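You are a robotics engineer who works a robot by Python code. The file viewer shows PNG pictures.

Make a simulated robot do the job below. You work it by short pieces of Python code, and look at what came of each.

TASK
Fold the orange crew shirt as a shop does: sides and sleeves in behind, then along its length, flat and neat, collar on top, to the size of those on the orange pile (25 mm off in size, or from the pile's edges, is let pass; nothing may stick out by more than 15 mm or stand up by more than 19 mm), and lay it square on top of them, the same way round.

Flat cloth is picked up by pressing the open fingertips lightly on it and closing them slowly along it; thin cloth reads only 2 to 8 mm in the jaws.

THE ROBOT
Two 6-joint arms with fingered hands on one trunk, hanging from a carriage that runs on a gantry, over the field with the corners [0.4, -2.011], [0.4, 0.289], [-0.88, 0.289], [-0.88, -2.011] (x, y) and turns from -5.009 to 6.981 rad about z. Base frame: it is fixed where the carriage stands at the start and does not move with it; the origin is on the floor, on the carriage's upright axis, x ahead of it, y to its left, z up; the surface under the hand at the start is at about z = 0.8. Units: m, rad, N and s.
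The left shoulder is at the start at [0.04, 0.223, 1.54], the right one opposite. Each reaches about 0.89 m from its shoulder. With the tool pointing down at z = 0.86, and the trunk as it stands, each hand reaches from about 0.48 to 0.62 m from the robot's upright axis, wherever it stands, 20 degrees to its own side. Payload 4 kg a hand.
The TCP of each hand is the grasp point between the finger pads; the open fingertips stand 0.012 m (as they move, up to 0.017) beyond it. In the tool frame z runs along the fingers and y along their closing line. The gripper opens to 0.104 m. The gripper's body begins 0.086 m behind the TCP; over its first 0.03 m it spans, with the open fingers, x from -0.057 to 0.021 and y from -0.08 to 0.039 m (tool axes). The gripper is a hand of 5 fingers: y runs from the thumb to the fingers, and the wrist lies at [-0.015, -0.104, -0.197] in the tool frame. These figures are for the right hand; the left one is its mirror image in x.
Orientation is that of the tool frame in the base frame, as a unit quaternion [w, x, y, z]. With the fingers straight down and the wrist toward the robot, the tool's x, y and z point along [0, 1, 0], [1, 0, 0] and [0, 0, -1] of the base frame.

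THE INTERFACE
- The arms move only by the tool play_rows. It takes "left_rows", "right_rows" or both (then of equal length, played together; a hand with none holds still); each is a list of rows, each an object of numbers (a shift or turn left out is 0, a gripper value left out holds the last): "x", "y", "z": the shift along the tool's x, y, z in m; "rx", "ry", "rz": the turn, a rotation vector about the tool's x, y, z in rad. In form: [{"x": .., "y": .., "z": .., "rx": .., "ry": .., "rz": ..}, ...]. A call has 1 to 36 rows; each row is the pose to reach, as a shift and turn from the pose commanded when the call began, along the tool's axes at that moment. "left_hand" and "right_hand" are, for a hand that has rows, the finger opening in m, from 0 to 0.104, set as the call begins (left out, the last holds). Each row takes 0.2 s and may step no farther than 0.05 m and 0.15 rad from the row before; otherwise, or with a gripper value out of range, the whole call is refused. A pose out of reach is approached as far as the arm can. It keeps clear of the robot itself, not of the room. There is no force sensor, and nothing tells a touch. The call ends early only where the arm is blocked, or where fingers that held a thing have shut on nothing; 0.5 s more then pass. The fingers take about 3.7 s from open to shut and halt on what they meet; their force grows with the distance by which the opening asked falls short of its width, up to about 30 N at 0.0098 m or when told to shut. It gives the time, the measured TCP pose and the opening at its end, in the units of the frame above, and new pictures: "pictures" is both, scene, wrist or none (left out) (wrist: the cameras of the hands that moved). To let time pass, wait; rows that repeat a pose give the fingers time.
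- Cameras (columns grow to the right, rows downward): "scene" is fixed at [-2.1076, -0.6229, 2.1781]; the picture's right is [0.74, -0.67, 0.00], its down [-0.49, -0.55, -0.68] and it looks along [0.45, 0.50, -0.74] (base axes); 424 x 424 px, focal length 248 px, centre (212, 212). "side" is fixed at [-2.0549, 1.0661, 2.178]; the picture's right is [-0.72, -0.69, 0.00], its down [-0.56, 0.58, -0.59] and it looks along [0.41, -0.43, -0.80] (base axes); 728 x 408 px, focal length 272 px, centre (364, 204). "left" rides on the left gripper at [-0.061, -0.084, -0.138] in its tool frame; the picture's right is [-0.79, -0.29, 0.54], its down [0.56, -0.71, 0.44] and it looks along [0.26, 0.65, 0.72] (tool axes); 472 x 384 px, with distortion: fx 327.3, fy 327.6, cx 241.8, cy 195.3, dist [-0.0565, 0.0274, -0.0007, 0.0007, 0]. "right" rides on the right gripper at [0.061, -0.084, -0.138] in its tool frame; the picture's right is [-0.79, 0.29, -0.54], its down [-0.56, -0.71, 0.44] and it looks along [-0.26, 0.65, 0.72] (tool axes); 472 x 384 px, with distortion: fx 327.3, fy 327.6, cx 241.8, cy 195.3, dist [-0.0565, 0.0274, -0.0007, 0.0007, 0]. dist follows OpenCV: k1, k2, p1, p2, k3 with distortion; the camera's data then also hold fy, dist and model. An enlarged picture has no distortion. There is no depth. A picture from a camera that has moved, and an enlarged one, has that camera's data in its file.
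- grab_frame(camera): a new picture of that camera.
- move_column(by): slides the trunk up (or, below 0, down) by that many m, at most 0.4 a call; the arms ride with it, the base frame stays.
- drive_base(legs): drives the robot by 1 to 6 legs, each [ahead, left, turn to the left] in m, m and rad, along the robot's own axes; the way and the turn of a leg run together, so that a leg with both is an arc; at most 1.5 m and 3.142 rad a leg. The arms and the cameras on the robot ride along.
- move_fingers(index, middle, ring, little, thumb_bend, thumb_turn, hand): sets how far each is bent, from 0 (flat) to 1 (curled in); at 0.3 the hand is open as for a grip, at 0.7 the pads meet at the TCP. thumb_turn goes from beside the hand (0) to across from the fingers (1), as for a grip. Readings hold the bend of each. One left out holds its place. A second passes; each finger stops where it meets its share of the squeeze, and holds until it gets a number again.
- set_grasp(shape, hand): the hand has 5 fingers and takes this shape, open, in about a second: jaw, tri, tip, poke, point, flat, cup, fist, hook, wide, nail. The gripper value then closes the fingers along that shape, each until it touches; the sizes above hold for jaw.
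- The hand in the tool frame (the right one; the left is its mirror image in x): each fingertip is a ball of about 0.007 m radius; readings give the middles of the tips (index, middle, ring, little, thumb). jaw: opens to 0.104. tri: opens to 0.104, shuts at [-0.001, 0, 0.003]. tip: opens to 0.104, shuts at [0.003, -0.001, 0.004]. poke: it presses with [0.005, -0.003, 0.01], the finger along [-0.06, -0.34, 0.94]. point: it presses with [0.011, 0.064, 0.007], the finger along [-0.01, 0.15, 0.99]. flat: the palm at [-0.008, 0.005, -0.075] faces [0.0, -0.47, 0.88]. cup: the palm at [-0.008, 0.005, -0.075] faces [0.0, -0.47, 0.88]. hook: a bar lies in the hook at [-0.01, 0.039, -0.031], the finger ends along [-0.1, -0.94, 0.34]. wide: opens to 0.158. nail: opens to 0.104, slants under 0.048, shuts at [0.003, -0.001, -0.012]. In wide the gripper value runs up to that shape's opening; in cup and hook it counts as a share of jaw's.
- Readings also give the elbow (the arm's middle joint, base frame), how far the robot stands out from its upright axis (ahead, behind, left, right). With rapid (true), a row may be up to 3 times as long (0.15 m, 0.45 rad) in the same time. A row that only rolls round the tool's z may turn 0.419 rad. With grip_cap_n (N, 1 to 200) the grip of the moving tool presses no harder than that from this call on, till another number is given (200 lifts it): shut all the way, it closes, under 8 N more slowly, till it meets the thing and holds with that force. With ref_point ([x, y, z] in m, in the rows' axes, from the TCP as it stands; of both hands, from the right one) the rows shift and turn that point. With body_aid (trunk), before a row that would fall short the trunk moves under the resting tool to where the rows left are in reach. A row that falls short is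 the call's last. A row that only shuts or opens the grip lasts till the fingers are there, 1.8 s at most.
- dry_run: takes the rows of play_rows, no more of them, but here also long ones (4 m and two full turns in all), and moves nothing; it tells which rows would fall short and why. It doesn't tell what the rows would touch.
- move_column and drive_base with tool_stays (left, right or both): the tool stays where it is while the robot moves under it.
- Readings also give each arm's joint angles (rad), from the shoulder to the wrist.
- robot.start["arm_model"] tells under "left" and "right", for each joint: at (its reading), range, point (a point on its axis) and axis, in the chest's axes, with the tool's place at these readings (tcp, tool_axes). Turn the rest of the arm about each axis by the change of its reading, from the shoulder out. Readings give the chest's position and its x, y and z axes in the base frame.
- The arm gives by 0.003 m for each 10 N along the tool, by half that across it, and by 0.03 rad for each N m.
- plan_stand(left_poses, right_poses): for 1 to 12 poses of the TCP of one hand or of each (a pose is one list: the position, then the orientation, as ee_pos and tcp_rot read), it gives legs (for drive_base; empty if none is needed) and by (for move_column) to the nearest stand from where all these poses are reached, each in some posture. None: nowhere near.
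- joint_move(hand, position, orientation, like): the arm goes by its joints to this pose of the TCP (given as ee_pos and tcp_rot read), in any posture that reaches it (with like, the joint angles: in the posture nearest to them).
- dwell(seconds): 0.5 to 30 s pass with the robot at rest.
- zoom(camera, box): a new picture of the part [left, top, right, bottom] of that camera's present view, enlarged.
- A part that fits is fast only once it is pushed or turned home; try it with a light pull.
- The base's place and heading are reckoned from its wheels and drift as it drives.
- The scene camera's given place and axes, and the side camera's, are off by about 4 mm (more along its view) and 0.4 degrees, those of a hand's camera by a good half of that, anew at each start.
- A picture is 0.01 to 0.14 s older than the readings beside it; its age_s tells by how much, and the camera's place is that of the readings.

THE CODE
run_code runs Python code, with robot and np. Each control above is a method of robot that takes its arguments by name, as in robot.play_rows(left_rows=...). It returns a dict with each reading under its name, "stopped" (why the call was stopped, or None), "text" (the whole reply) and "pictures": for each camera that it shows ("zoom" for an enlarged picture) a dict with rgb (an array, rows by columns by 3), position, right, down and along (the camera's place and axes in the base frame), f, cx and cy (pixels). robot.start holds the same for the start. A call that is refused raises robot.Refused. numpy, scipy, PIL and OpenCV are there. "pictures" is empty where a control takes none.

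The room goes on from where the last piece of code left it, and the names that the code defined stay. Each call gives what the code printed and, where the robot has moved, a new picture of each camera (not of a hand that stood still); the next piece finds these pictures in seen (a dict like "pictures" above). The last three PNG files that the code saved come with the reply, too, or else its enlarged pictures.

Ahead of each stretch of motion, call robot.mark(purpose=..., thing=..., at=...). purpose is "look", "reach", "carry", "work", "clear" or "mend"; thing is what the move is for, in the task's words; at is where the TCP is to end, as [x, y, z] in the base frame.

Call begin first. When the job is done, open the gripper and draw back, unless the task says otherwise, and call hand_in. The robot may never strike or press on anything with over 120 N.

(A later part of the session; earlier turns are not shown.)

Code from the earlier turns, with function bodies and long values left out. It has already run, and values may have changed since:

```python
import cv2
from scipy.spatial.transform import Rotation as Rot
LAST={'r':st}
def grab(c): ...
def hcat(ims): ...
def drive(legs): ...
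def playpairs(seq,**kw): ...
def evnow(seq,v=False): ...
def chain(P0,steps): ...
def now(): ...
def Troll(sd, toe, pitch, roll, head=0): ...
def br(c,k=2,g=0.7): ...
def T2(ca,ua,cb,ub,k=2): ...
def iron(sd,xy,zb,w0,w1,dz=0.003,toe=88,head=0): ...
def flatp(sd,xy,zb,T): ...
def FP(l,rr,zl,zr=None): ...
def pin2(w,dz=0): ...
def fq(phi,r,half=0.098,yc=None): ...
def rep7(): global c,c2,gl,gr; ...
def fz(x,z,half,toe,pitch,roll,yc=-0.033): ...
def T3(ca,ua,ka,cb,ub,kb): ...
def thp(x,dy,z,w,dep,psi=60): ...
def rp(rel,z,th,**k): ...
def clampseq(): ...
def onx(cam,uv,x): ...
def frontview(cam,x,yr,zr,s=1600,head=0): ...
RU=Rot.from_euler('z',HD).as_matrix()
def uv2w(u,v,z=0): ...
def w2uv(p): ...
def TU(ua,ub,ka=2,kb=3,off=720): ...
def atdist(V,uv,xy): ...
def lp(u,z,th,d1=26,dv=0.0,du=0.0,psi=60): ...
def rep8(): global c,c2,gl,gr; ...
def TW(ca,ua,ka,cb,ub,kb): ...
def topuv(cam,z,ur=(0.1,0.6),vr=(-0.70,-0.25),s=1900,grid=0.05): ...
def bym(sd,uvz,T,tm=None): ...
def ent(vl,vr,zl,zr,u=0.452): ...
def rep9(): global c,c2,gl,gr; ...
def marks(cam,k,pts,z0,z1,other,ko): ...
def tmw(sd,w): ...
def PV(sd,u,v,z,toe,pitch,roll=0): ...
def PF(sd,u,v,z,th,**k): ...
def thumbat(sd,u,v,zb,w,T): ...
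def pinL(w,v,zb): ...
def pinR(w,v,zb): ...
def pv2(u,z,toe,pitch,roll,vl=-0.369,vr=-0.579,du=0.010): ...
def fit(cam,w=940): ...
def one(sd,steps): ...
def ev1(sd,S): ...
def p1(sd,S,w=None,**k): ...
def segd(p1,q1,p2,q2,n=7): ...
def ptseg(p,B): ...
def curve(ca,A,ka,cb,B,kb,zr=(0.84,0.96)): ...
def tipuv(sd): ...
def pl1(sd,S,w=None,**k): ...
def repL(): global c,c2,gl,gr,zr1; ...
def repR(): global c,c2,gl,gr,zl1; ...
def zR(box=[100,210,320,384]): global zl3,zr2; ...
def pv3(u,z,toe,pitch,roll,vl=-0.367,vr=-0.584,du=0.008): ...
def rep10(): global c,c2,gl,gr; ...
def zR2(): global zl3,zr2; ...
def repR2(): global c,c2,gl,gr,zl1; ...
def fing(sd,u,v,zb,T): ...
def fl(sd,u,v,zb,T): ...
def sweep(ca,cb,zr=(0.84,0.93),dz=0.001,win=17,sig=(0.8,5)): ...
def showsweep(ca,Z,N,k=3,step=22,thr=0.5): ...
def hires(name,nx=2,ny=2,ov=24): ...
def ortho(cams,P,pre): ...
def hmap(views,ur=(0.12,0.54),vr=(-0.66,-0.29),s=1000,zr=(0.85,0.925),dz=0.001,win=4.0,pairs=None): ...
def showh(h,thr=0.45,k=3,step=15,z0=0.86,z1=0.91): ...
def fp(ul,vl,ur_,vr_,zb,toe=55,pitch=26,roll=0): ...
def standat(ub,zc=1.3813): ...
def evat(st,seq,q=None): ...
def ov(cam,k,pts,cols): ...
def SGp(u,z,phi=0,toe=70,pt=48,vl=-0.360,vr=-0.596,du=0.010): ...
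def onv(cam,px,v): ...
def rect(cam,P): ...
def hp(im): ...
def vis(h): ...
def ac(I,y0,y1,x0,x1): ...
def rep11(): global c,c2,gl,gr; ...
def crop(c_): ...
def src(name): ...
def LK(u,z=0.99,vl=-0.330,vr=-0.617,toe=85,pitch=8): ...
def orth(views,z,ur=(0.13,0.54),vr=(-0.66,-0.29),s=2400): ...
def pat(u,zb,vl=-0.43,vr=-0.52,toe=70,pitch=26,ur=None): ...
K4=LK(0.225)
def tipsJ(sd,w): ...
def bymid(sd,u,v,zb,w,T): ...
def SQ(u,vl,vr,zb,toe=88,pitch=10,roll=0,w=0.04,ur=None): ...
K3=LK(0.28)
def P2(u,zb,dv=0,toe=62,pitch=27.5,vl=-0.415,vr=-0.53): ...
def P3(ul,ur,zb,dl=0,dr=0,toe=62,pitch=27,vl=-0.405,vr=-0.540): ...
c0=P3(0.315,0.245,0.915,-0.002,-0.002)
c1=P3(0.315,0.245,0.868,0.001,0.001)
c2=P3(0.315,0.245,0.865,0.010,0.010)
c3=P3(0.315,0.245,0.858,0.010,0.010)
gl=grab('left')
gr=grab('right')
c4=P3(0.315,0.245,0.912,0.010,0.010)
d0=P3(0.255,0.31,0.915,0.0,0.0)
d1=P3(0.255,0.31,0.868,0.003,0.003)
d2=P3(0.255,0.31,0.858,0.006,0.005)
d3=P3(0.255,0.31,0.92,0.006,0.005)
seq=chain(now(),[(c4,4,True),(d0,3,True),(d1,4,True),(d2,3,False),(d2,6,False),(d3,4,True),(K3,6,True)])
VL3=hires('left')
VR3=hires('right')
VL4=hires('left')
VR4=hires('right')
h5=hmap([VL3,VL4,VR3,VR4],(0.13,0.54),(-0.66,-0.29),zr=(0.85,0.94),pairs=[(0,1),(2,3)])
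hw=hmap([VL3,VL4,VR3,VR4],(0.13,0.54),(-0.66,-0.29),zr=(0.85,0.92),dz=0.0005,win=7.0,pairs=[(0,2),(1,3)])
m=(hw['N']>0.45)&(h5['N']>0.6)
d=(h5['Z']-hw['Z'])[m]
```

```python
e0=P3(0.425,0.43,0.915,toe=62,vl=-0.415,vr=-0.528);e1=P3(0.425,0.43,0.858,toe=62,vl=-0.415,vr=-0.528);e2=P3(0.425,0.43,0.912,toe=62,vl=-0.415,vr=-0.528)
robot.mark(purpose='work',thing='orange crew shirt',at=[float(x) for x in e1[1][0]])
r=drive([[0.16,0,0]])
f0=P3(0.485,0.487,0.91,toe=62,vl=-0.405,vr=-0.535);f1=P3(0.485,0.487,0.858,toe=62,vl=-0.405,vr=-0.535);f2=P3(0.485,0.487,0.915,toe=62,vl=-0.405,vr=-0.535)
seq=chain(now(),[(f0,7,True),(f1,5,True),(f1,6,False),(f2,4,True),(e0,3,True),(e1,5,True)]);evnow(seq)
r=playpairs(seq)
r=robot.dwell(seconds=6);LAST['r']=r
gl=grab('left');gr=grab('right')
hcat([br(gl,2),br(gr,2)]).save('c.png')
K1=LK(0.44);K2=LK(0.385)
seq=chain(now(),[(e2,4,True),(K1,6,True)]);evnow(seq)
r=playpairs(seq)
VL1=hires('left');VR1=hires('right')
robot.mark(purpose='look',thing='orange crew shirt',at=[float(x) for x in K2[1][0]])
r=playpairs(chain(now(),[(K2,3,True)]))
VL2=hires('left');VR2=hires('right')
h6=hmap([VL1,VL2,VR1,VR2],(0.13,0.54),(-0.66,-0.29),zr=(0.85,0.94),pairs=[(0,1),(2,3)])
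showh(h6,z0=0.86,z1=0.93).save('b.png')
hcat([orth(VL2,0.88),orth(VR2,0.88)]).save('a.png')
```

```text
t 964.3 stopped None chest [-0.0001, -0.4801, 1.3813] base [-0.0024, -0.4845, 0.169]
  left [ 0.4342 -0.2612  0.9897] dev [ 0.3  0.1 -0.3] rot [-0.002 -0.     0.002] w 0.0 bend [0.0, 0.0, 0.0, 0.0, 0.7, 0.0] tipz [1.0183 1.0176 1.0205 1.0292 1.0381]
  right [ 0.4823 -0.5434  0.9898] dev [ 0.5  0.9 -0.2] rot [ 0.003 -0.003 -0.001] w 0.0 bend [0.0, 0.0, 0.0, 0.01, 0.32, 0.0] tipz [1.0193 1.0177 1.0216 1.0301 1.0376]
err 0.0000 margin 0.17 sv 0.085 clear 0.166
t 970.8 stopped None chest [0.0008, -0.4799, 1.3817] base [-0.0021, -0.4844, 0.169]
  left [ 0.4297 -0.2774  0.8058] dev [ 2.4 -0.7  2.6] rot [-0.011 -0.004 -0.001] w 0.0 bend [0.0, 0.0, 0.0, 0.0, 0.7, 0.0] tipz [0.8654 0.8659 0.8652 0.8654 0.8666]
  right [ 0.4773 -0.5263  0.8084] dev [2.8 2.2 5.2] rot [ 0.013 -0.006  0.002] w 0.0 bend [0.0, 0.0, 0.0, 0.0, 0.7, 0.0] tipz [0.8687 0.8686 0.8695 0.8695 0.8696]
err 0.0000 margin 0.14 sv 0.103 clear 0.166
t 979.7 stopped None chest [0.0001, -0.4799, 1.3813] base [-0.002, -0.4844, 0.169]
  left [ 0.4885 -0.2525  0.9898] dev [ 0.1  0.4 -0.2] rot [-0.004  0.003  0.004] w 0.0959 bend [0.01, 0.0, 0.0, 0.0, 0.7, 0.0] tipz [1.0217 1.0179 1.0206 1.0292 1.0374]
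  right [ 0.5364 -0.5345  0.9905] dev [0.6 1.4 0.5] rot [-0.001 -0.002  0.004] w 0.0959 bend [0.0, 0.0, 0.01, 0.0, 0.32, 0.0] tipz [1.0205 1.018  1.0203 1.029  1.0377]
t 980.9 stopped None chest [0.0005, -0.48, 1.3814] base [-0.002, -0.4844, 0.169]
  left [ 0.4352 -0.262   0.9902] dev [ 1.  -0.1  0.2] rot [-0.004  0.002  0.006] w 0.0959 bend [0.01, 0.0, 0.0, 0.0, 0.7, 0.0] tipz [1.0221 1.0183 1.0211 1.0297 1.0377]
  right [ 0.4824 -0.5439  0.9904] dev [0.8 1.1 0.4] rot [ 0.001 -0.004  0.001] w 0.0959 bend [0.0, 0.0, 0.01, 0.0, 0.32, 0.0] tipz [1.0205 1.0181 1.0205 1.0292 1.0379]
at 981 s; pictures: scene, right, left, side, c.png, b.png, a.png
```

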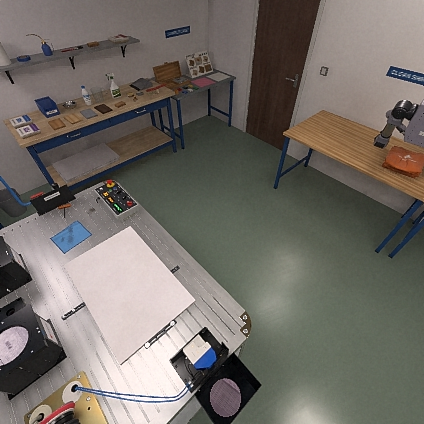

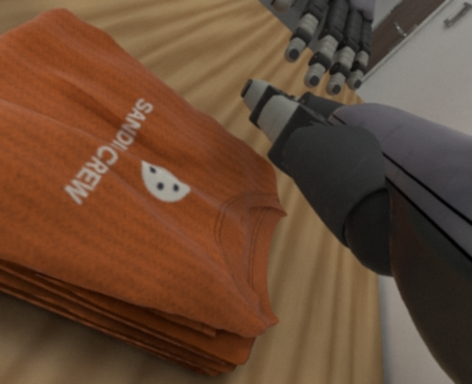

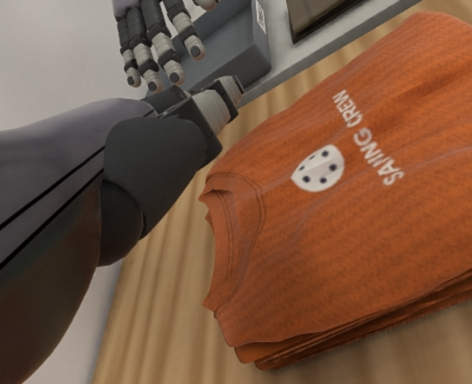

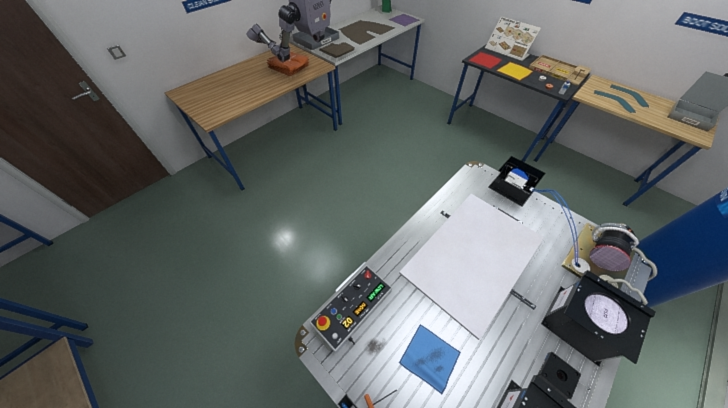

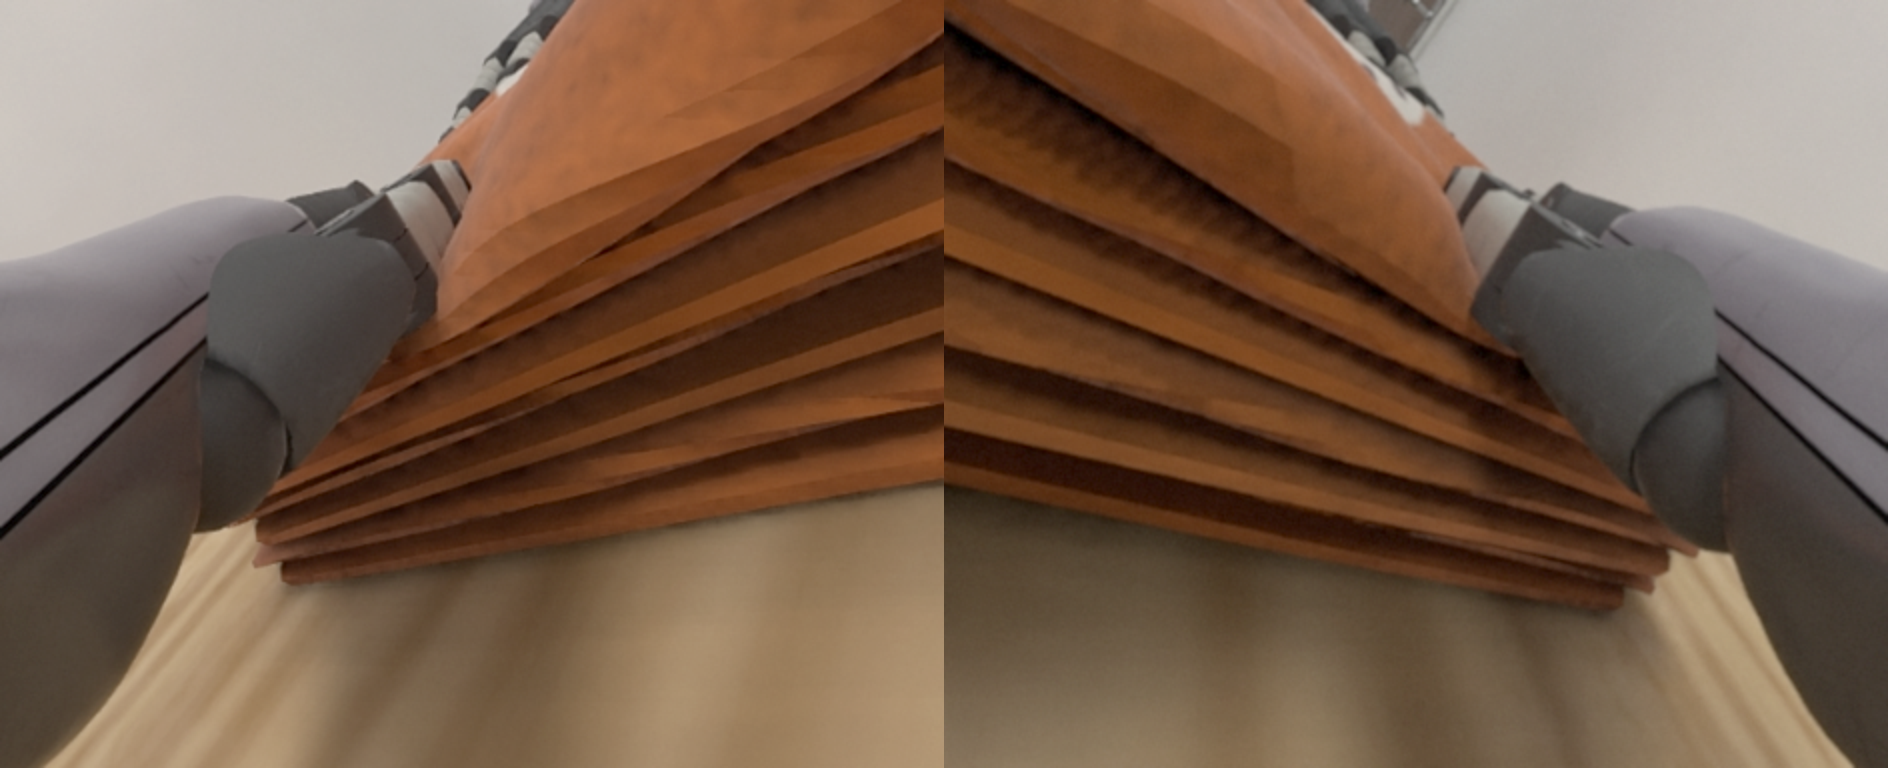

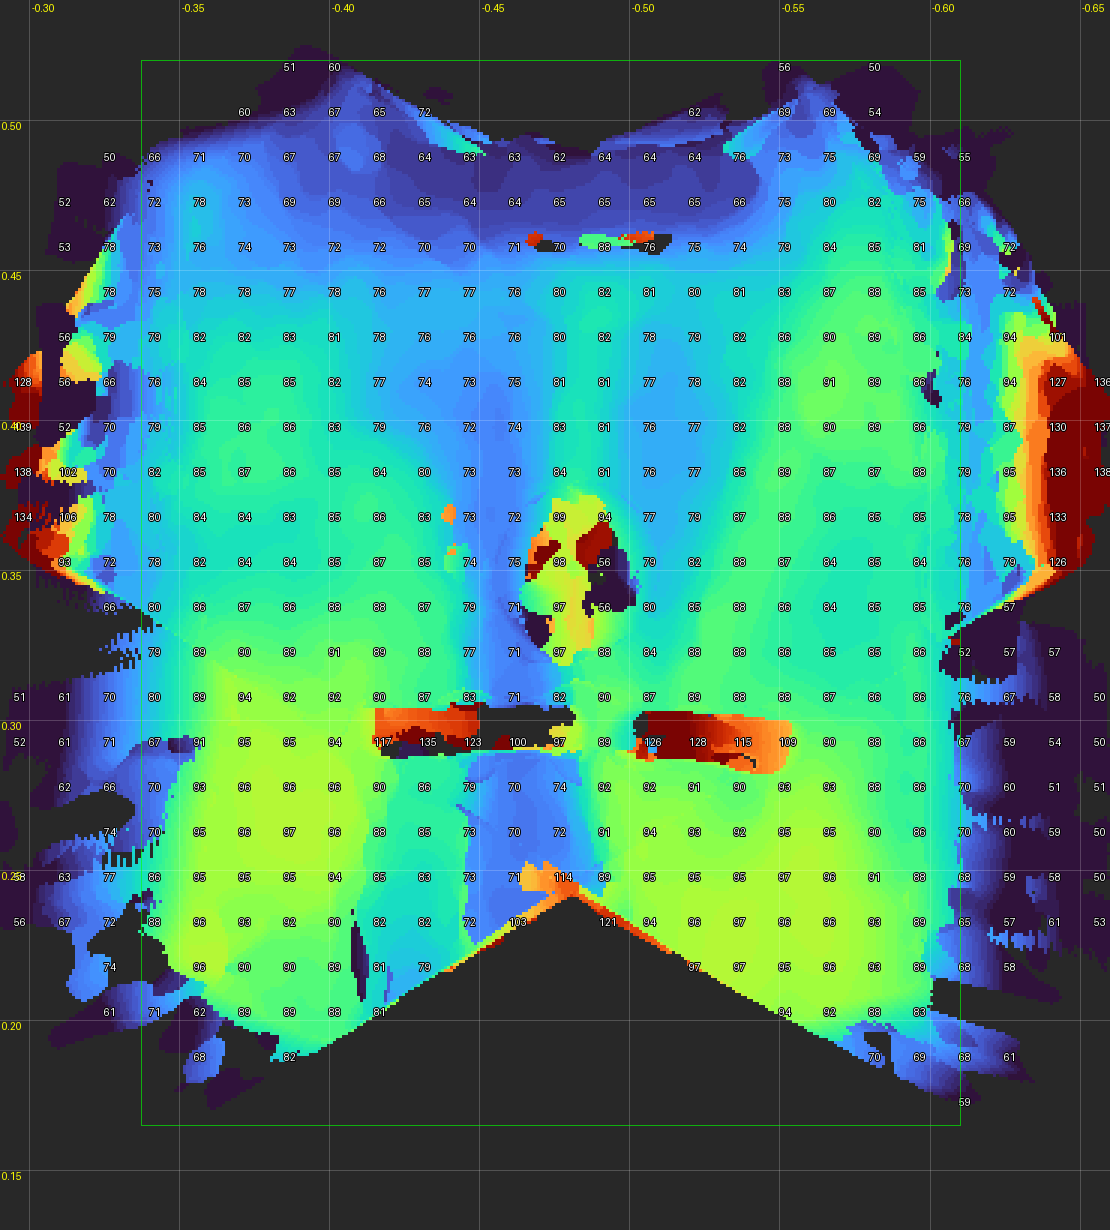

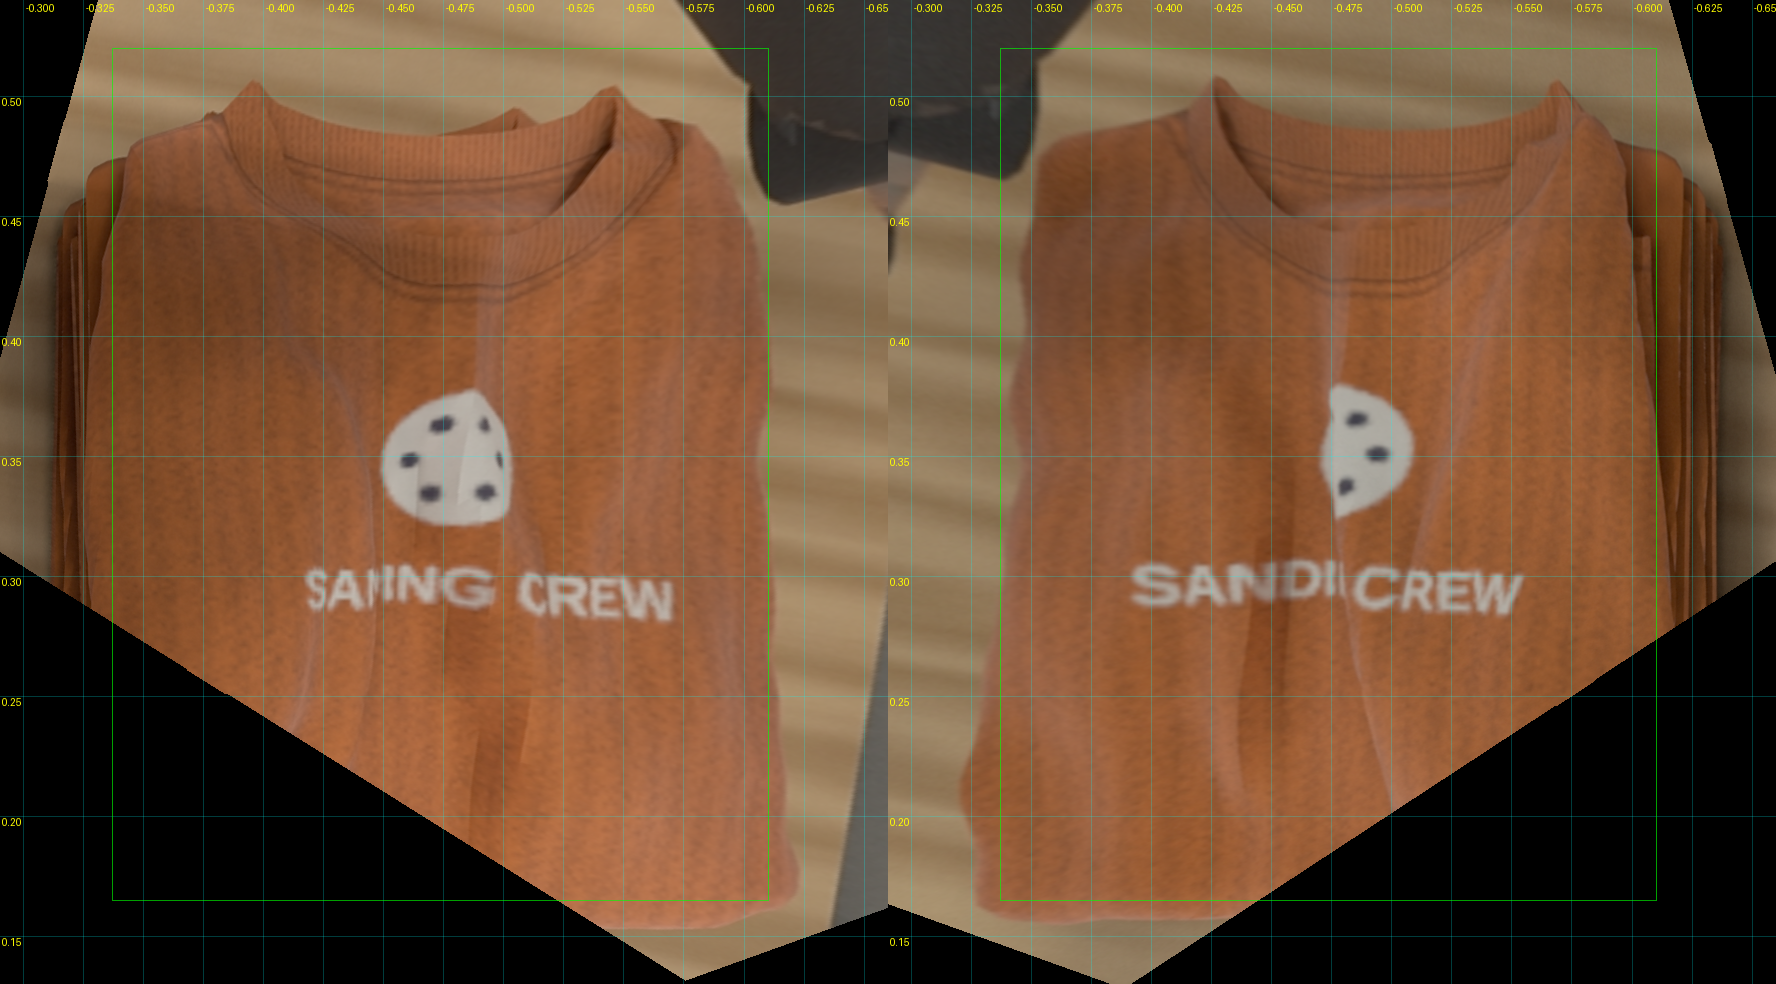

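```python
def FP(L,R):
    return (fl('left',L[0],L[1],L[2],Troll('left',L[3],L[4],0,9.5)),fl('right',R[0],R[1],R[2],Troll('right',R[3],R[4],0,9.5)))
st=standat(-0.239);P0=LK(0.225)
for toe in (5,15,25):
    g0=FP((0.28,-0.36,0.92,toe,25),(0.28,-0.59,0.92,toe,25));g1=FP((0.28,-0.36,0.858,toe,25),(0.28,-0.59,0.858,toe,25))
    print(toe,end=' ');evat(st,chain(list(P0),[(g0,10,True),(g1,4,True)]))
g1=FP((0.28,-0.36,0.858,15,25),(0.28,-0.59,0.858,15,25))
for sd,(p,T) in zip(('left','right'),g1):
    sg=1 if sd=='right' else -1
    print(sd,'tcp',w2uv(p),'\n',np.array([w2uv(t) for t in p+np.array(LAST['r'][sd+'_fingertips'])@T.T]).round(3),'palm',w2uv(p+T@np.array([-0.008*sg,0.005,-0.075])).round(3),'cam',w2uv(p+T@np.array([0.061*sg,-0.084,-0.138])).round(3),'wrist',w2uv(p+T@np.array([-0.015*sg,-0.104,-0.197])).round(3))
```

```text
5 err 0.0476 margin -0.22 sv 0.046 clear 0.057
15 err 0.0000 margin -0.16 sv 0.080 clear 0.102
25 err 0.0000 margin 0.02 sv 0.086 clear 0.178
left tcp [ 0.1919 -0.3466  0.8058] 
 [[ 0.261 -0.381  0.869]
 [ 0.279 -0.359  0.869]
 [ 0.276 -0.333  0.869]
 [ 0.258 -0.303  0.87 ]
 [ 0.212 -0.394  0.872]] palm [ 0.168 -0.332  0.876] cam [ 0.046 -0.371  0.895] wrist [ 0.024 -0.286  0.94 ]
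right tcp [ 0.1919 -0.6034  0.8058] 
 [[ 0.262 -0.569  0.868]
 [ 0.279 -0.59   0.869]
 [ 0.276 -0.617  0.868]
 [ 0.258 -0.647  0.87 ]
 [ 0.212 -0.556  0.873]] palm [ 0.168 -0.618  0.876] cam [ 0.046 -0.579  0.895] wrist [ 0.024 -0.664  0.94 ]
at 981 s; pictures: none, as the robot has not moved
```

```python
def patseq(L,R,hold=4,zup=0.912,n0=4,zb=0.858):
    # L,R: (u,v,toe,pitch,inward)
    f=lambda z,k:FP((L[0],L[1]-k*L[4],z,L[2],L[3]),(R[0],R[1]+k*R[4],z,R[2],R[3]))
    return [(f(zup+0.003,0),n0,True),(f(0.869,0.6),4,True),(f(zb,1),2,False),(f(zb,1),hold,False),(f(zup,1),3,True)]
def measure(ua=0.28,ub=0.225,steps=None,n=6):
    global VL3,VL4,VR3,VR4
    A=LK(ua);B=LK(ub)
    seq=chain(now(),(steps or [])+[(A,n,True)]);evnow(seq);r=playpairs(seq)
    VL3=hires('left');VR3=hires('right')
    robot.mark(purpose='look',thing='orange crew shirt',at=[float(x) for x in B[1][0]])
    r=playpairs(chain(now(),[(B,3,True)]))
    VL4=hires('left');VR4=hires('right')
    h=hmap([VL3,VL4,VR3,VR4],(0.13,0.54),(-0.66,-0.29),zr=(0.85,0.92),pairs=[(0,1),(2,3)])
    showh(h,z0=0.86,z1=0.91).save('b.png')
    hcat([orth(VL4,0.878),orth(VR4,0.878)]).save('a.png');return h
s1=patseq((0.33,-0.375,35,25,0.008),(0.265,-0.483,62,25,0.0),n0=9)
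s2=patseq((0.255,-0.378,32,25,0.004),(0.215,-0.49,70,25,0.0))
evat(standat(-0.239),chain(list(LK(0.225)),s1+s2))
robot.mark(purpose='work',thing='orange crew shirt',at=[float(x) for x in s1[2][0][1][0]])
r=drive([[-0.16,0,0]])
seq=chain(now(),s1);evnow(seq);r=playpairs(seq)
h7=measure(steps=s2,n=8)
```

```text
err 0.0001 margin 0.06 sv 0.090 clear 0.130
t 982.9 stopped None chest [-0.1576, -0.5065, 1.3813] base [-0.155, -0.509, 0.169]
  left [ 0.2765 -0.2877  0.9899] dev [ 0.8 -0.1 -0.1] rot [-0.004  0.002  0.006] w 0.0959 bend [0.01, 0.0, 0.0, 0.0, 0.7, 0.0] tipz [1.0218 1.018  1.0208 1.0294 1.0375]
  right [ 0.3246 -0.5695  0.9903] dev [1.  1.1 0.3] rot [ 0.001 -0.002  0.004] w 0.0959 bend [0.0, 0.0, 0.01, 0.0, 0.32, 0.0] tipz [1.0205 1.018  1.0203 1.029  1.0378]
err 0.0001 margin 0.12 sv 0.090 clear 0.130
t 987.8 stopped None chest [-0.1576, -0.5064, 1.3813] base [-0.1551, -0.509, 0.169]
  left [ 0.3052 -0.2944  0.86  ] dev [ 0.7 -0.3  0.2] rot [-0.009  0.005  0.008] w 0.0 bend [0.01, 0.0, 0.0, 0.0, 0.32, 0.0] tipz [0.9122 0.916  0.9156 0.9169 0.9202]
  right [ 0.3047 -0.5126  0.8605] dev [1.1 0.9 0.7] rot [-0.002 -0.005  0.005] w 0.0959 bend [0.0, 0.0, 0.0, 0.0, 0.7, 0.0] tipz [0.9156 0.9165 0.916  0.9192 0.9207]
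err 0.0001 margin 0.06 sv 0.090 clear 0.131
t 993.3 stopped None chest [-0.1579, -0.5067, 1.3813] base [-0.1552, -0.509, 0.169]
  left [ 0.3311 -0.2793  0.99  ] dev [ 0.5 -0.   0. ] rot [-0.008  0.003  0.004] w 0.0959 bend [0.0, 0.01, 0.01, 0.0, 0.32, 0.01] tipz [1.0209 1.0128 1.0211 1.0296 1.0383]
  right [ 0.3791 -0.5615  0.9902] dev [1.1 0.8 0.2] rot [ 0.001 -0.002  0.002] w 0.0959 bend [0.0, 0.0, 0.0, 0.0, 0.7, 0.0] tipz [1.0204 1.0179 1.0212 1.0294 1.0387]
t 994.3 stopped None chest [-0.1575, -0.5065, 1.3814] base [-0.1551, -0.509, 0.169]
  left [ 0.2769 -0.2889  0.9904] dev [ 0.5 -0.6  0.4] rot [-0.008 -0.001  0.008] w 0.0959 bend [0.0, 0.01, 0.01, 0.0, 0.32, 0.01] tipz [1.0213 1.0133 1.0217 1.0303 1.0386]
  right [ 0.3246 -0.5705  0.9909] dev [0.9 0.9 0.9] rot [ 0.001 -0.003 -0.001] w 0.0959 bend [0.0, 0.0, 0.0, 0.0, 0.7, 0.0] tipz [1.021  1.0186 1.0219 1.0303 1.0393]
at 994 s; pictures: scene, right, left, side, b.png, a.png
```

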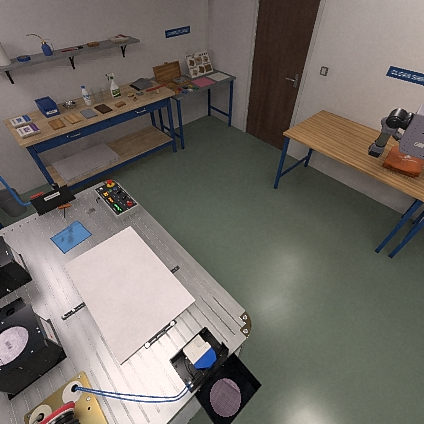

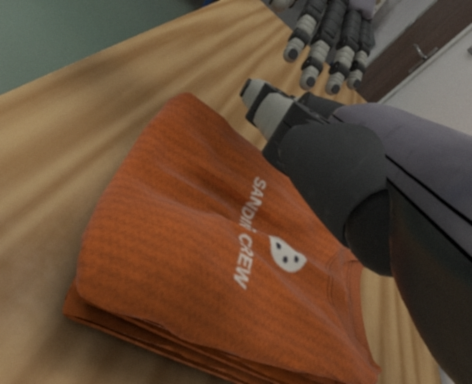

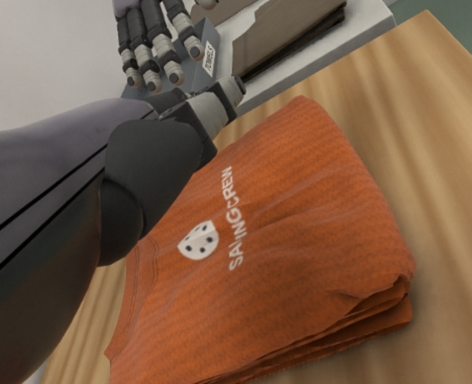

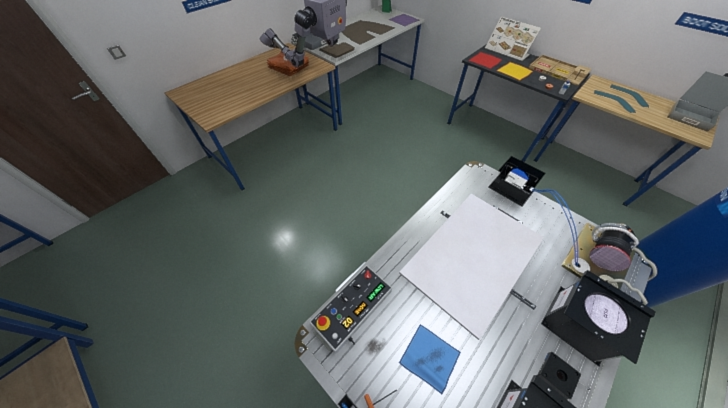

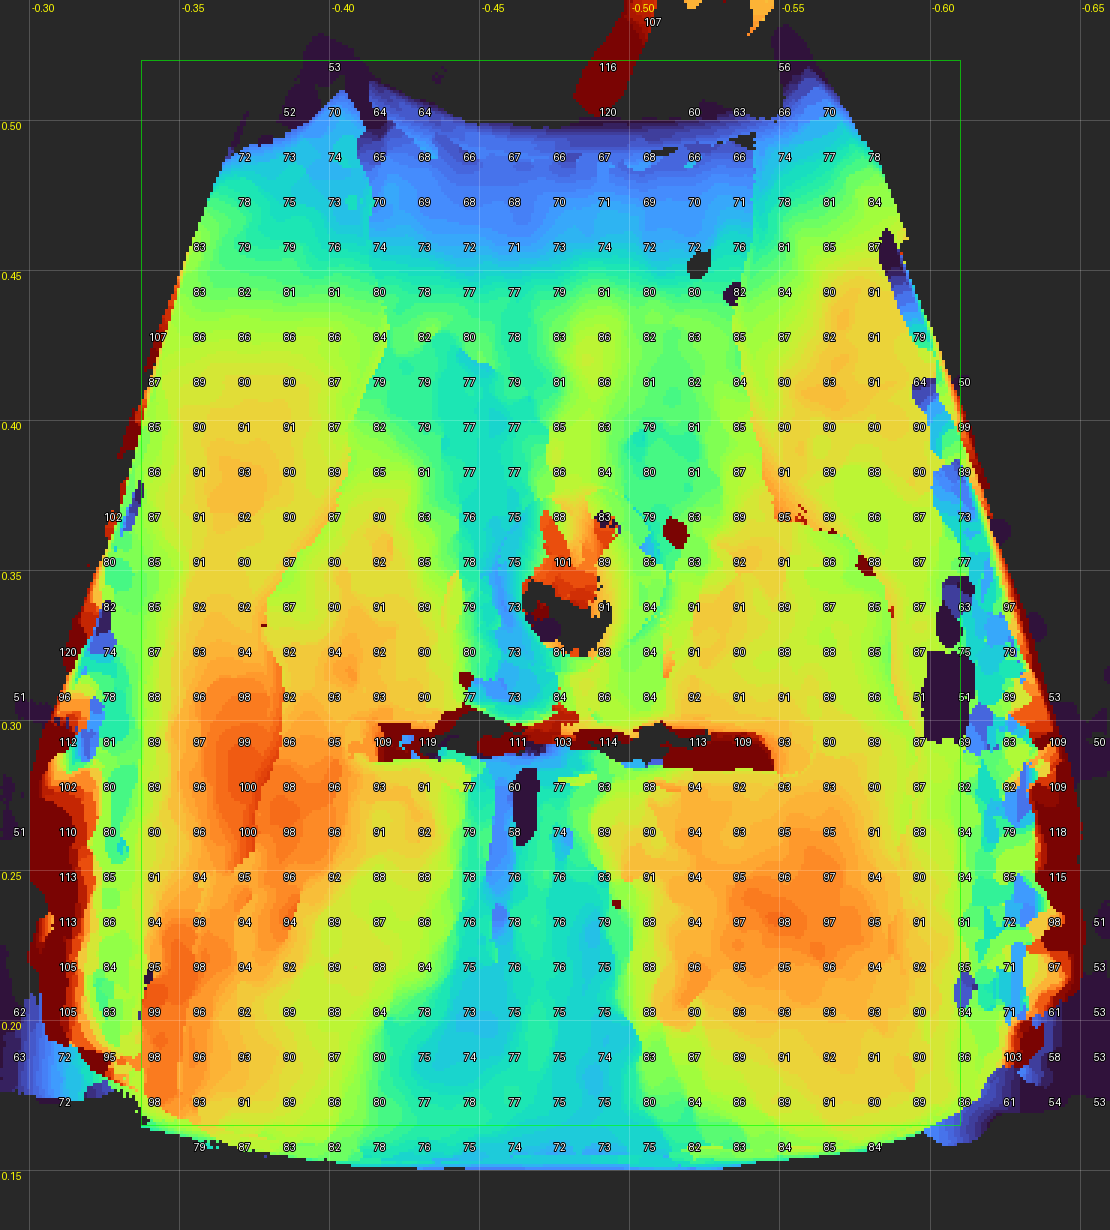

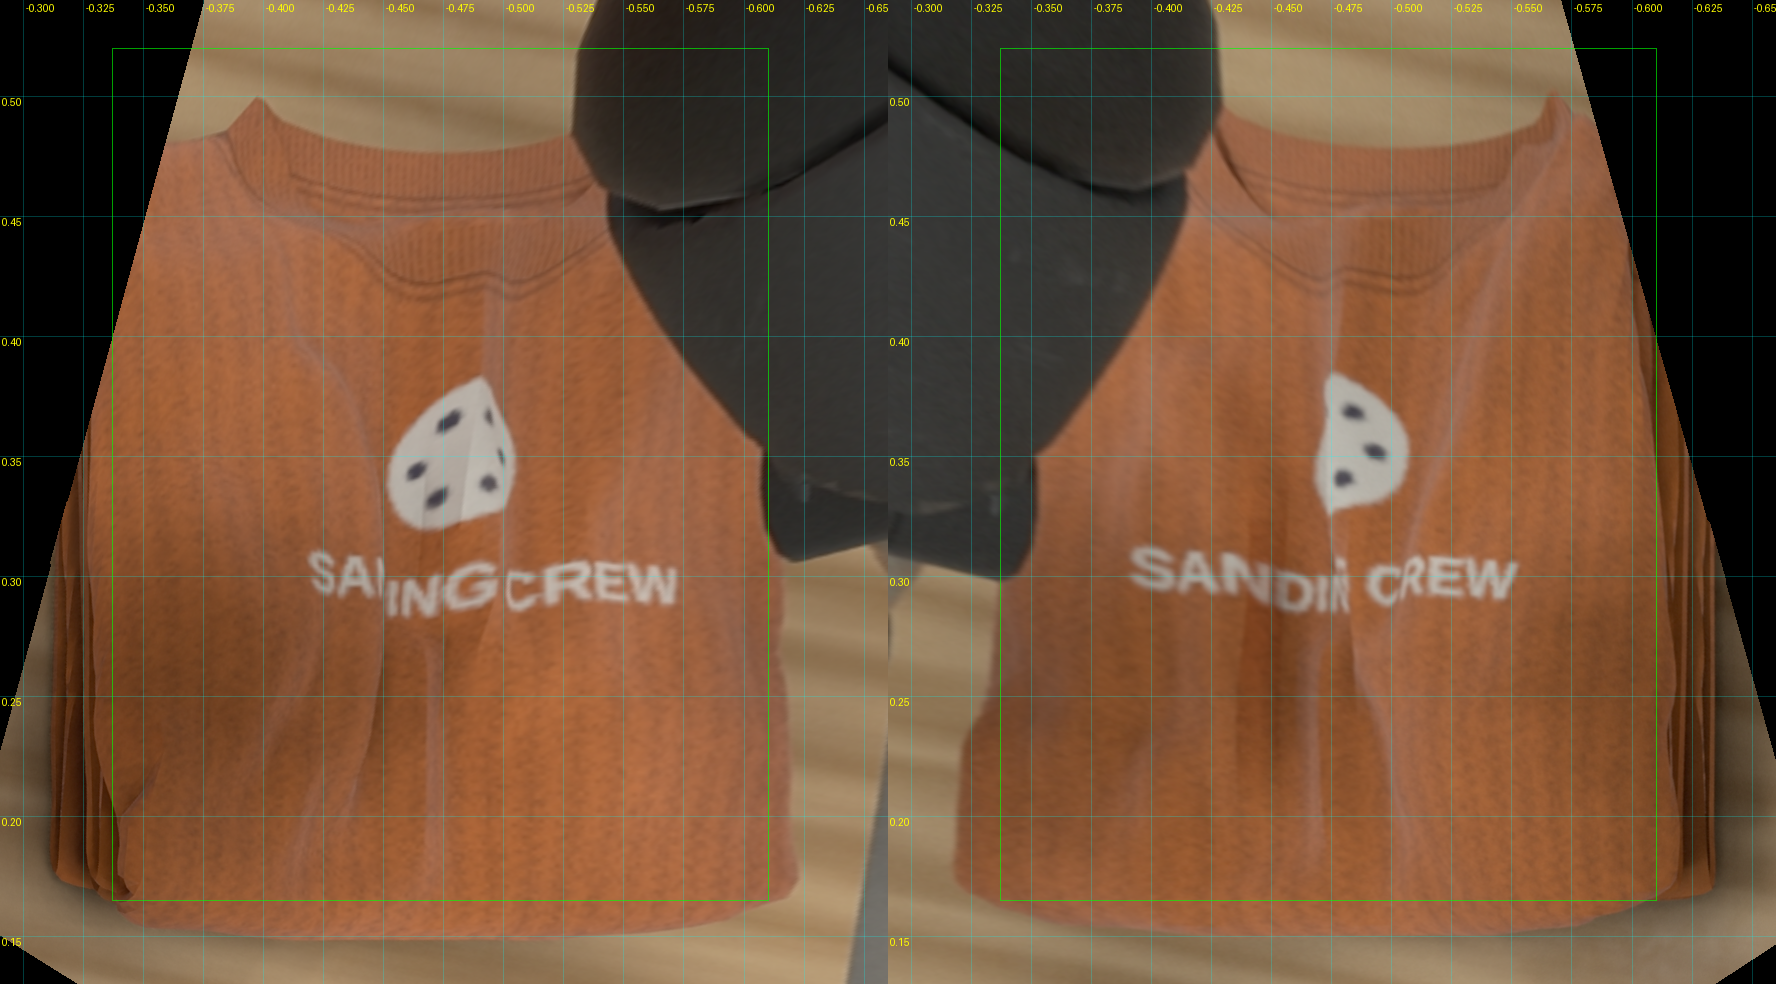

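```python
def planez(Va,Vb,ur,vr,zr,dz=0.0005,s=1000,mask='wood',hp=6.):
    H=int((ur[1]-ur[0])*s);W=int((vr[1]-vr[0])*s)
    U=ur[1]-(np.arange(H)+.5)/s;V=vr[1]-(np.arange(W)+.5)/s
    G=np.stack(list(np.meshgrid(U,V,indexing='ij'))+[np.zeros((H,W))],-1)@RU.T
    def pre(c):
        r=c['rgb'].astype('f4');g=cv2.GaussianBlur(np.log(r.mean(2)+5),(0,0),1.5)
        org=(r[...,0]>1.45*r[...,1]-5)&(r[...,0]>1.8*r[...,2]-5)
        wood=(~org)&(r[...,0]>1.35*r[...,2])&(r[...,0]>1.1*r[...,1])
        return g,cv2.GaussianBlur((wood if mask=='wood' else org).astype('f4'),(0,0),3)
    PR=[[pre(c) for c in v] for v in (Va,Vb)];zs=np.arange(zr[0],zr[1],dz);sc=[]
    for z in zs:
        I=[]
        for v,pr in zip((Va,Vb),PR):
            g,m=ortho(v,G+[0,0,z],[p[0] for p in pr]);cl,_=ortho(v,G+[0,0,z],[p[1] for p in pr]);I.append((g,m&(cl>0.97)))
        m=(I[0][1]&I[1][1]).astype('f4');bl=lambda X:cv2.GaussianBlur(X,(0,0),hp)
        a,b=[np.tanh((g-bl(g*m)/np.maximum(bl(m),1e-3))/0.03)*m for g,_ in I]
        sc.append((a*b).sum()/np.sqrt((a*a).sum()*(b*b).sum()+1e-9))
    sc=np.array(sc);k=sc.argmax();return round(zs[k],4),round(float(sc[k]),2),int(m.sum())
for nm,Va,Vb,ur,vr in [('L34 side',VL3,VL4,(0.2,0.36),(-0.325,-0.27)),('R34 side',VR3,VR4,(0.2,0.36),(-0.68,-0.62)),('L34 far side',VL3,VL4,(0.14,0.3),(-0.80,-0.74)),('R34 far side',VR3,VR4,(0.14,0.3),(-0.2,-0.12)),('L34 back',VL3,VL4,(0.6,0.72),(-0.5,-0.42)),('R34 back',VR3,VR4,(0.6,0.72),(-0.52,-0.44)),
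   ('L12 side',VL1,VL2,(0.40,0.52),(-0.325,-0.27)),('R12 side',VR1,VR2,(0.40,0.52),(-0.68,-0.62)),('L12 back',VL1,VL2,(0.55,0.68),(-0.55,-0.36)),('R12 back',VR1,VR2,(0.55,0.68),(-0.59,-0.40))]:
    print(nm,planez(Va,Vb,ur,vr,(0.78,0.825)))
for nm,Va,Vb in [('L12',VL1,VL2),('R12',VR1,VR2),('L34',VL3,VL4),('R34',VR3,VR4)]:
    print(nm,'collar',planez(Va,Vb,(0.472,0.485),(-0.50,-0.45),(0.85,0.88),mask='o',hp=3),'Lband',planez(Va,Vb,(0.39,0.41),(-0.39,-0.365),(0.87,0.91),mask='o',hp=3),'Rband',planez(Va,Vb,(0.40,0.42),(-0.575,-0.555),(0.87,0.91),mask='o',hp=3))
```

```text
L34 side (np.float64(0.808), 0.96, 582)
R34 side (np.float64(0.8055), 0.97, 663)
L34 far side (np.float64(0.8095), 0.98, 680)
R34 far side (np.float64(0.802), 0.98, 10405)
L34 back (np.float64(0.815), 0.99, 8742)
R34 back (np.float64(0.806), 0.99, 8893)
L12 side (np.float64(0.79), 0.88, 231)
R12 side (np.float64(0.7995), 0.96, 376)
L12 back (np.float64(0.807), 0.96, 24040)
R12 back (np.float64(0.803), 0.96, 23699)
L12 collar (np.float64(0.864), 0.75, 486) Lband (np.float64(0.886), 0.94, 475) Rband (np.float64(0.891), 0.85, 0)
R12 collar (np.float64(0.8635), 0.92, 597) Lband (np.float64(0.9035), 0.87, 0) Rband (np.float64(0.8905), 0.85, 361)
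L34 collar (np.float64(0.867), 0.84, 0) Lband (np.float64(0.891), 0.93, 475) Rband (np.float64(0.8725), 0.41, 0)
R34 collar (np.float64(0.8665), 0.92, 89) Lband (np.float64(0.8765), 1.0, 0) Rband (np.float64(0.893), 0.9, 361)
at 994 s; pictures: none, as the robot has not moved
```

```python
TF={sd:np.array(LAST['r'][sd+'_fingertips']) for sd in('left','right')};print(TF['right'])
def Tchop(sd,toe,pitch,ang):
    T=Troll(sd,toe,pitch,0,9.5);ax=T@np.array([0,0.88,0.47]);ax[2]=0;ax/=np.linalg.norm(ax)
    for s_ in (1,-1):
        T2=Rot.from_rotvec(s_*np.radians(ang)*ax).as_matrix()@T;W=TF[sd]@T2.T
        if W[3,2]<W[0,2]:return T2
def chop(sd,u,v,zb,toe=80,pitch=24,ang=30):
    T=Tchop(sd,toe,pitch,ang);W=TF[sd]@T.T;p=uv2w(u,v,zb+0.007);return (p-W[3],T)
for toe in (70,80):
  for ang in (20,30):
    a=(chop('left',0.27,-0.415,0.92,toe,24,ang),chop('right',0.24,-0.525,0.92,toe,24,ang));b=(chop('left',0.27,-0.415,0.858,toe,24,ang),chop('right',0.24,-0.525,0.858,toe,24,ang))
    print(toe,ang,end=' ');evnow(chain(now(),[(a,8,True),(b,4,True)]))
b=(chop('left',0.27,-0.415,0.858,75,24,28),chop('right',0.24,-0.525,0.858,75,24,28))
for sd,(p,T) in zip(('left','right'),b):
    sg=1 if sd=='right' else -1
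    print(sd,'\n',np.array([w2uv(t) for t in p+TF[sd]@T.T]).round(3),'palm',w2uv(p+T@np.array([-0.008*sg,0.005,-0.075])).round(3),'edge',w2uv(p+T@np.array([-0.05*sg,0.005,-0.075])).round(3),'cam',w2uv(p+T@np.array([0.061*sg,-0.084,-0.138])).round(3),'wrist',w2uv(p+T@np.array([-0.015*sg,-0.104,-0.197])).round(3))
```

```text
[[ 0.0147  0.0955 -0.0241]
 [-0.0097  0.1059 -0.0201]
 [-0.0345  0.0986 -0.0244]
 [-0.0592  0.0752 -0.036 ]
 [ 0.04    0.0565 -0.0481]]
70 20 err 0.0000 margin 0.12 sv 0.111 clear 0.070
70 30 err 0.0000 margin 0.12 sv 0.107 clear 0.067
80 20 err 0.0000 margin 0.11 sv 0.097 clear 0.094
80 30 err 0.0000 margin 0.11 sv 0.090 clear 0.093
left 
 [[ 0.212 -0.456  0.898]
 [ 0.233 -0.46   0.881]
 [ 0.255 -0.445  0.874]
 [ 0.27  -0.415  0.865]
 [ 0.18  -0.416  0.914]] palm [ 0.209 -0.349  0.895] edge [ 0.245 -0.34   0.875] cam [ 0.132 -0.259  0.946] wrist [ 0.207 -0.195  0.951]
right 
 [[ 0.182 -0.485  0.897]
 [ 0.206 -0.48   0.886]
 [ 0.225 -0.494  0.876]
 [ 0.24  -0.525  0.865]
 [ 0.151 -0.524  0.915]] palm [ 0.179 -0.591  0.895] edge [ 0.215 -0.601  0.876] cam [ 0.102 -0.682  0.947] wrist [ 0.177 -0.745  0.951]
at 994 s; pictures: none, as the robot has not moved
```

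```python
def CH(ul,ur,zb,k=0,vl=-0.412,vr=-0.522):return (chop('left',ul,vl-k,zb,78,26,28),chop('right',ur,vr+k,zb,78,26,28))
a0=CH(0.275,0.25,0.915);a1=CH(0.275,0.25,0.870,0.003);a2=CH(0.275,0.25,0.862,0.005);a3=CH(0.275,0.25,0.915,0.005)
seq=chain(now(),[(a0,8,True),(a1,4,True),(a2,2,False),(a2,3,False)]);evnow(seq)
robot.mark(purpose='work',thing='orange crew shirt',at=[float(x) for x in a2[1][0]])
r=playpairs(seq);print(tipuv('left'),tipuv('right'))
gl=grab('left');gr=grab('right')
hcat([br(gl,2),br(gr,2)]).save('c.png')
h8=measure(steps=[(a3,4,True)],n=7)
def cal():
    print('table L',planez(VL3,VL4,(0.2,0.36),(-0.325,-0.27),(0.78,0.825)),planez(VL3,VL4,(0.6,0.72),(-0.5,-0.42),(0.78,0.825)),'R',planez(VR3,VR4,(0.2,0.36),(-0.68,-0.62),(0.78,0.825)),planez(VR3,VR4,(0.6,0.72),(-0.52,-0.44),(0.78,0.825)))
cal()
```

```text
err 0.0001 margin 0.11 sv 0.094 clear 0.074
t 997.8 stopped None chest [-0.1574, -0.5064, 1.3814] base [-0.1551, -0.509, 0.169]
  left [ 0.246  -0.3491  0.8399] dev [ 1.6 -0.4  1. ] rot [-0.007 -0.008  0.006] w 0.0959 bend [0.0, 0.01, 0.01, 0.0, 0.32, 0.01] tipz [0.8972 0.8809 0.8742 0.8643 0.9116]
  right [ 0.2493 -0.515   0.8412] dev [2.5 1.8 2.1] rot [ 0.009 -0.014  0.003] w 0.0959 bend [0.0, 0.0, 0.0, 0.0, 0.7, 0.0] tipz [0.8982 0.888  0.8771 0.8673 0.9133]
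[[ 0.2165 -0.4548  0.9042]
 [ 0.2381 -0.4604  0.8879]
 [ 0.2609 -0.446   0.8812]
 [ 0.2762 -0.4172  0.8713]
 [ 0.186  -0.4138  0.9186]] [[ 0.1918 -0.4793  0.9052]
 [ 0.2158 -0.4729  0.895 ]
 [ 0.236  -0.4856  0.8841]
 [ 0.2517 -0.5167  0.8743]
 [ 0.1624 -0.5199  0.9203]]
err 0.0000 margin 0.14 sv 0.099 clear 0.074
t 1000.5 stopped None chest [-0.1577, -0.5065, 1.3813] base [-0.1551, -0.509, 0.169]
  left [ 0.3313 -0.2788  0.9903] dev [0.7 0.5 0.3] rot [-0.004  0.005  0.004] w 0.0959 bend [0.0, 0.01, 0.01, 0.0, 0.32, 0.01] tipz [1.0209 1.0126 1.021  1.0287 1.0385]
  right [ 0.3791 -0.5614  0.991 ] dev [1.1 0.9 1. ] rot [0.    0.002 0.004] w 0.0959 bend [0.0, 0.0, 0.0, 0.01, 0.7, 0.0] tipz [1.0212 1.0187 1.0219 1.0271 1.0396]
t 1001.5 stopped None chest [-0.1574, -0.5065, 1.3814] base [-0.1551, -0.509, 0.169]
  left [ 0.2777 -0.2886  0.9905] dev [ 1.3 -0.3  0.5] rot [-0.004  0.002  0.006] w 0.0959 bend [0.0, 0.01, 0.01, 0.0, 0.32, 0.01] tipz [1.0211 1.0129 1.0214 1.0292 1.0385]
  right [ 0.3251 -0.5701  0.9908] dev [1.4 1.3 0.8] rot [ 0.001 -0.002  0.004] w 0.0959 bend [0.0, 0.0, 0.0, 0.01, 0.7, 0.0] tipz [1.021  1.0185 1.0218 1.0271 1.0392]
table L (np.float64(0.8065), 0.94, 796) (np.float64(0.8125), 0.99, 8635) R (np.float64(0.8095), 0.97, 625) (np.float64(0.8105), 0.99, 8815)
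at 1001 s; pictures: scene, side, c.png, b.png, a.png
```

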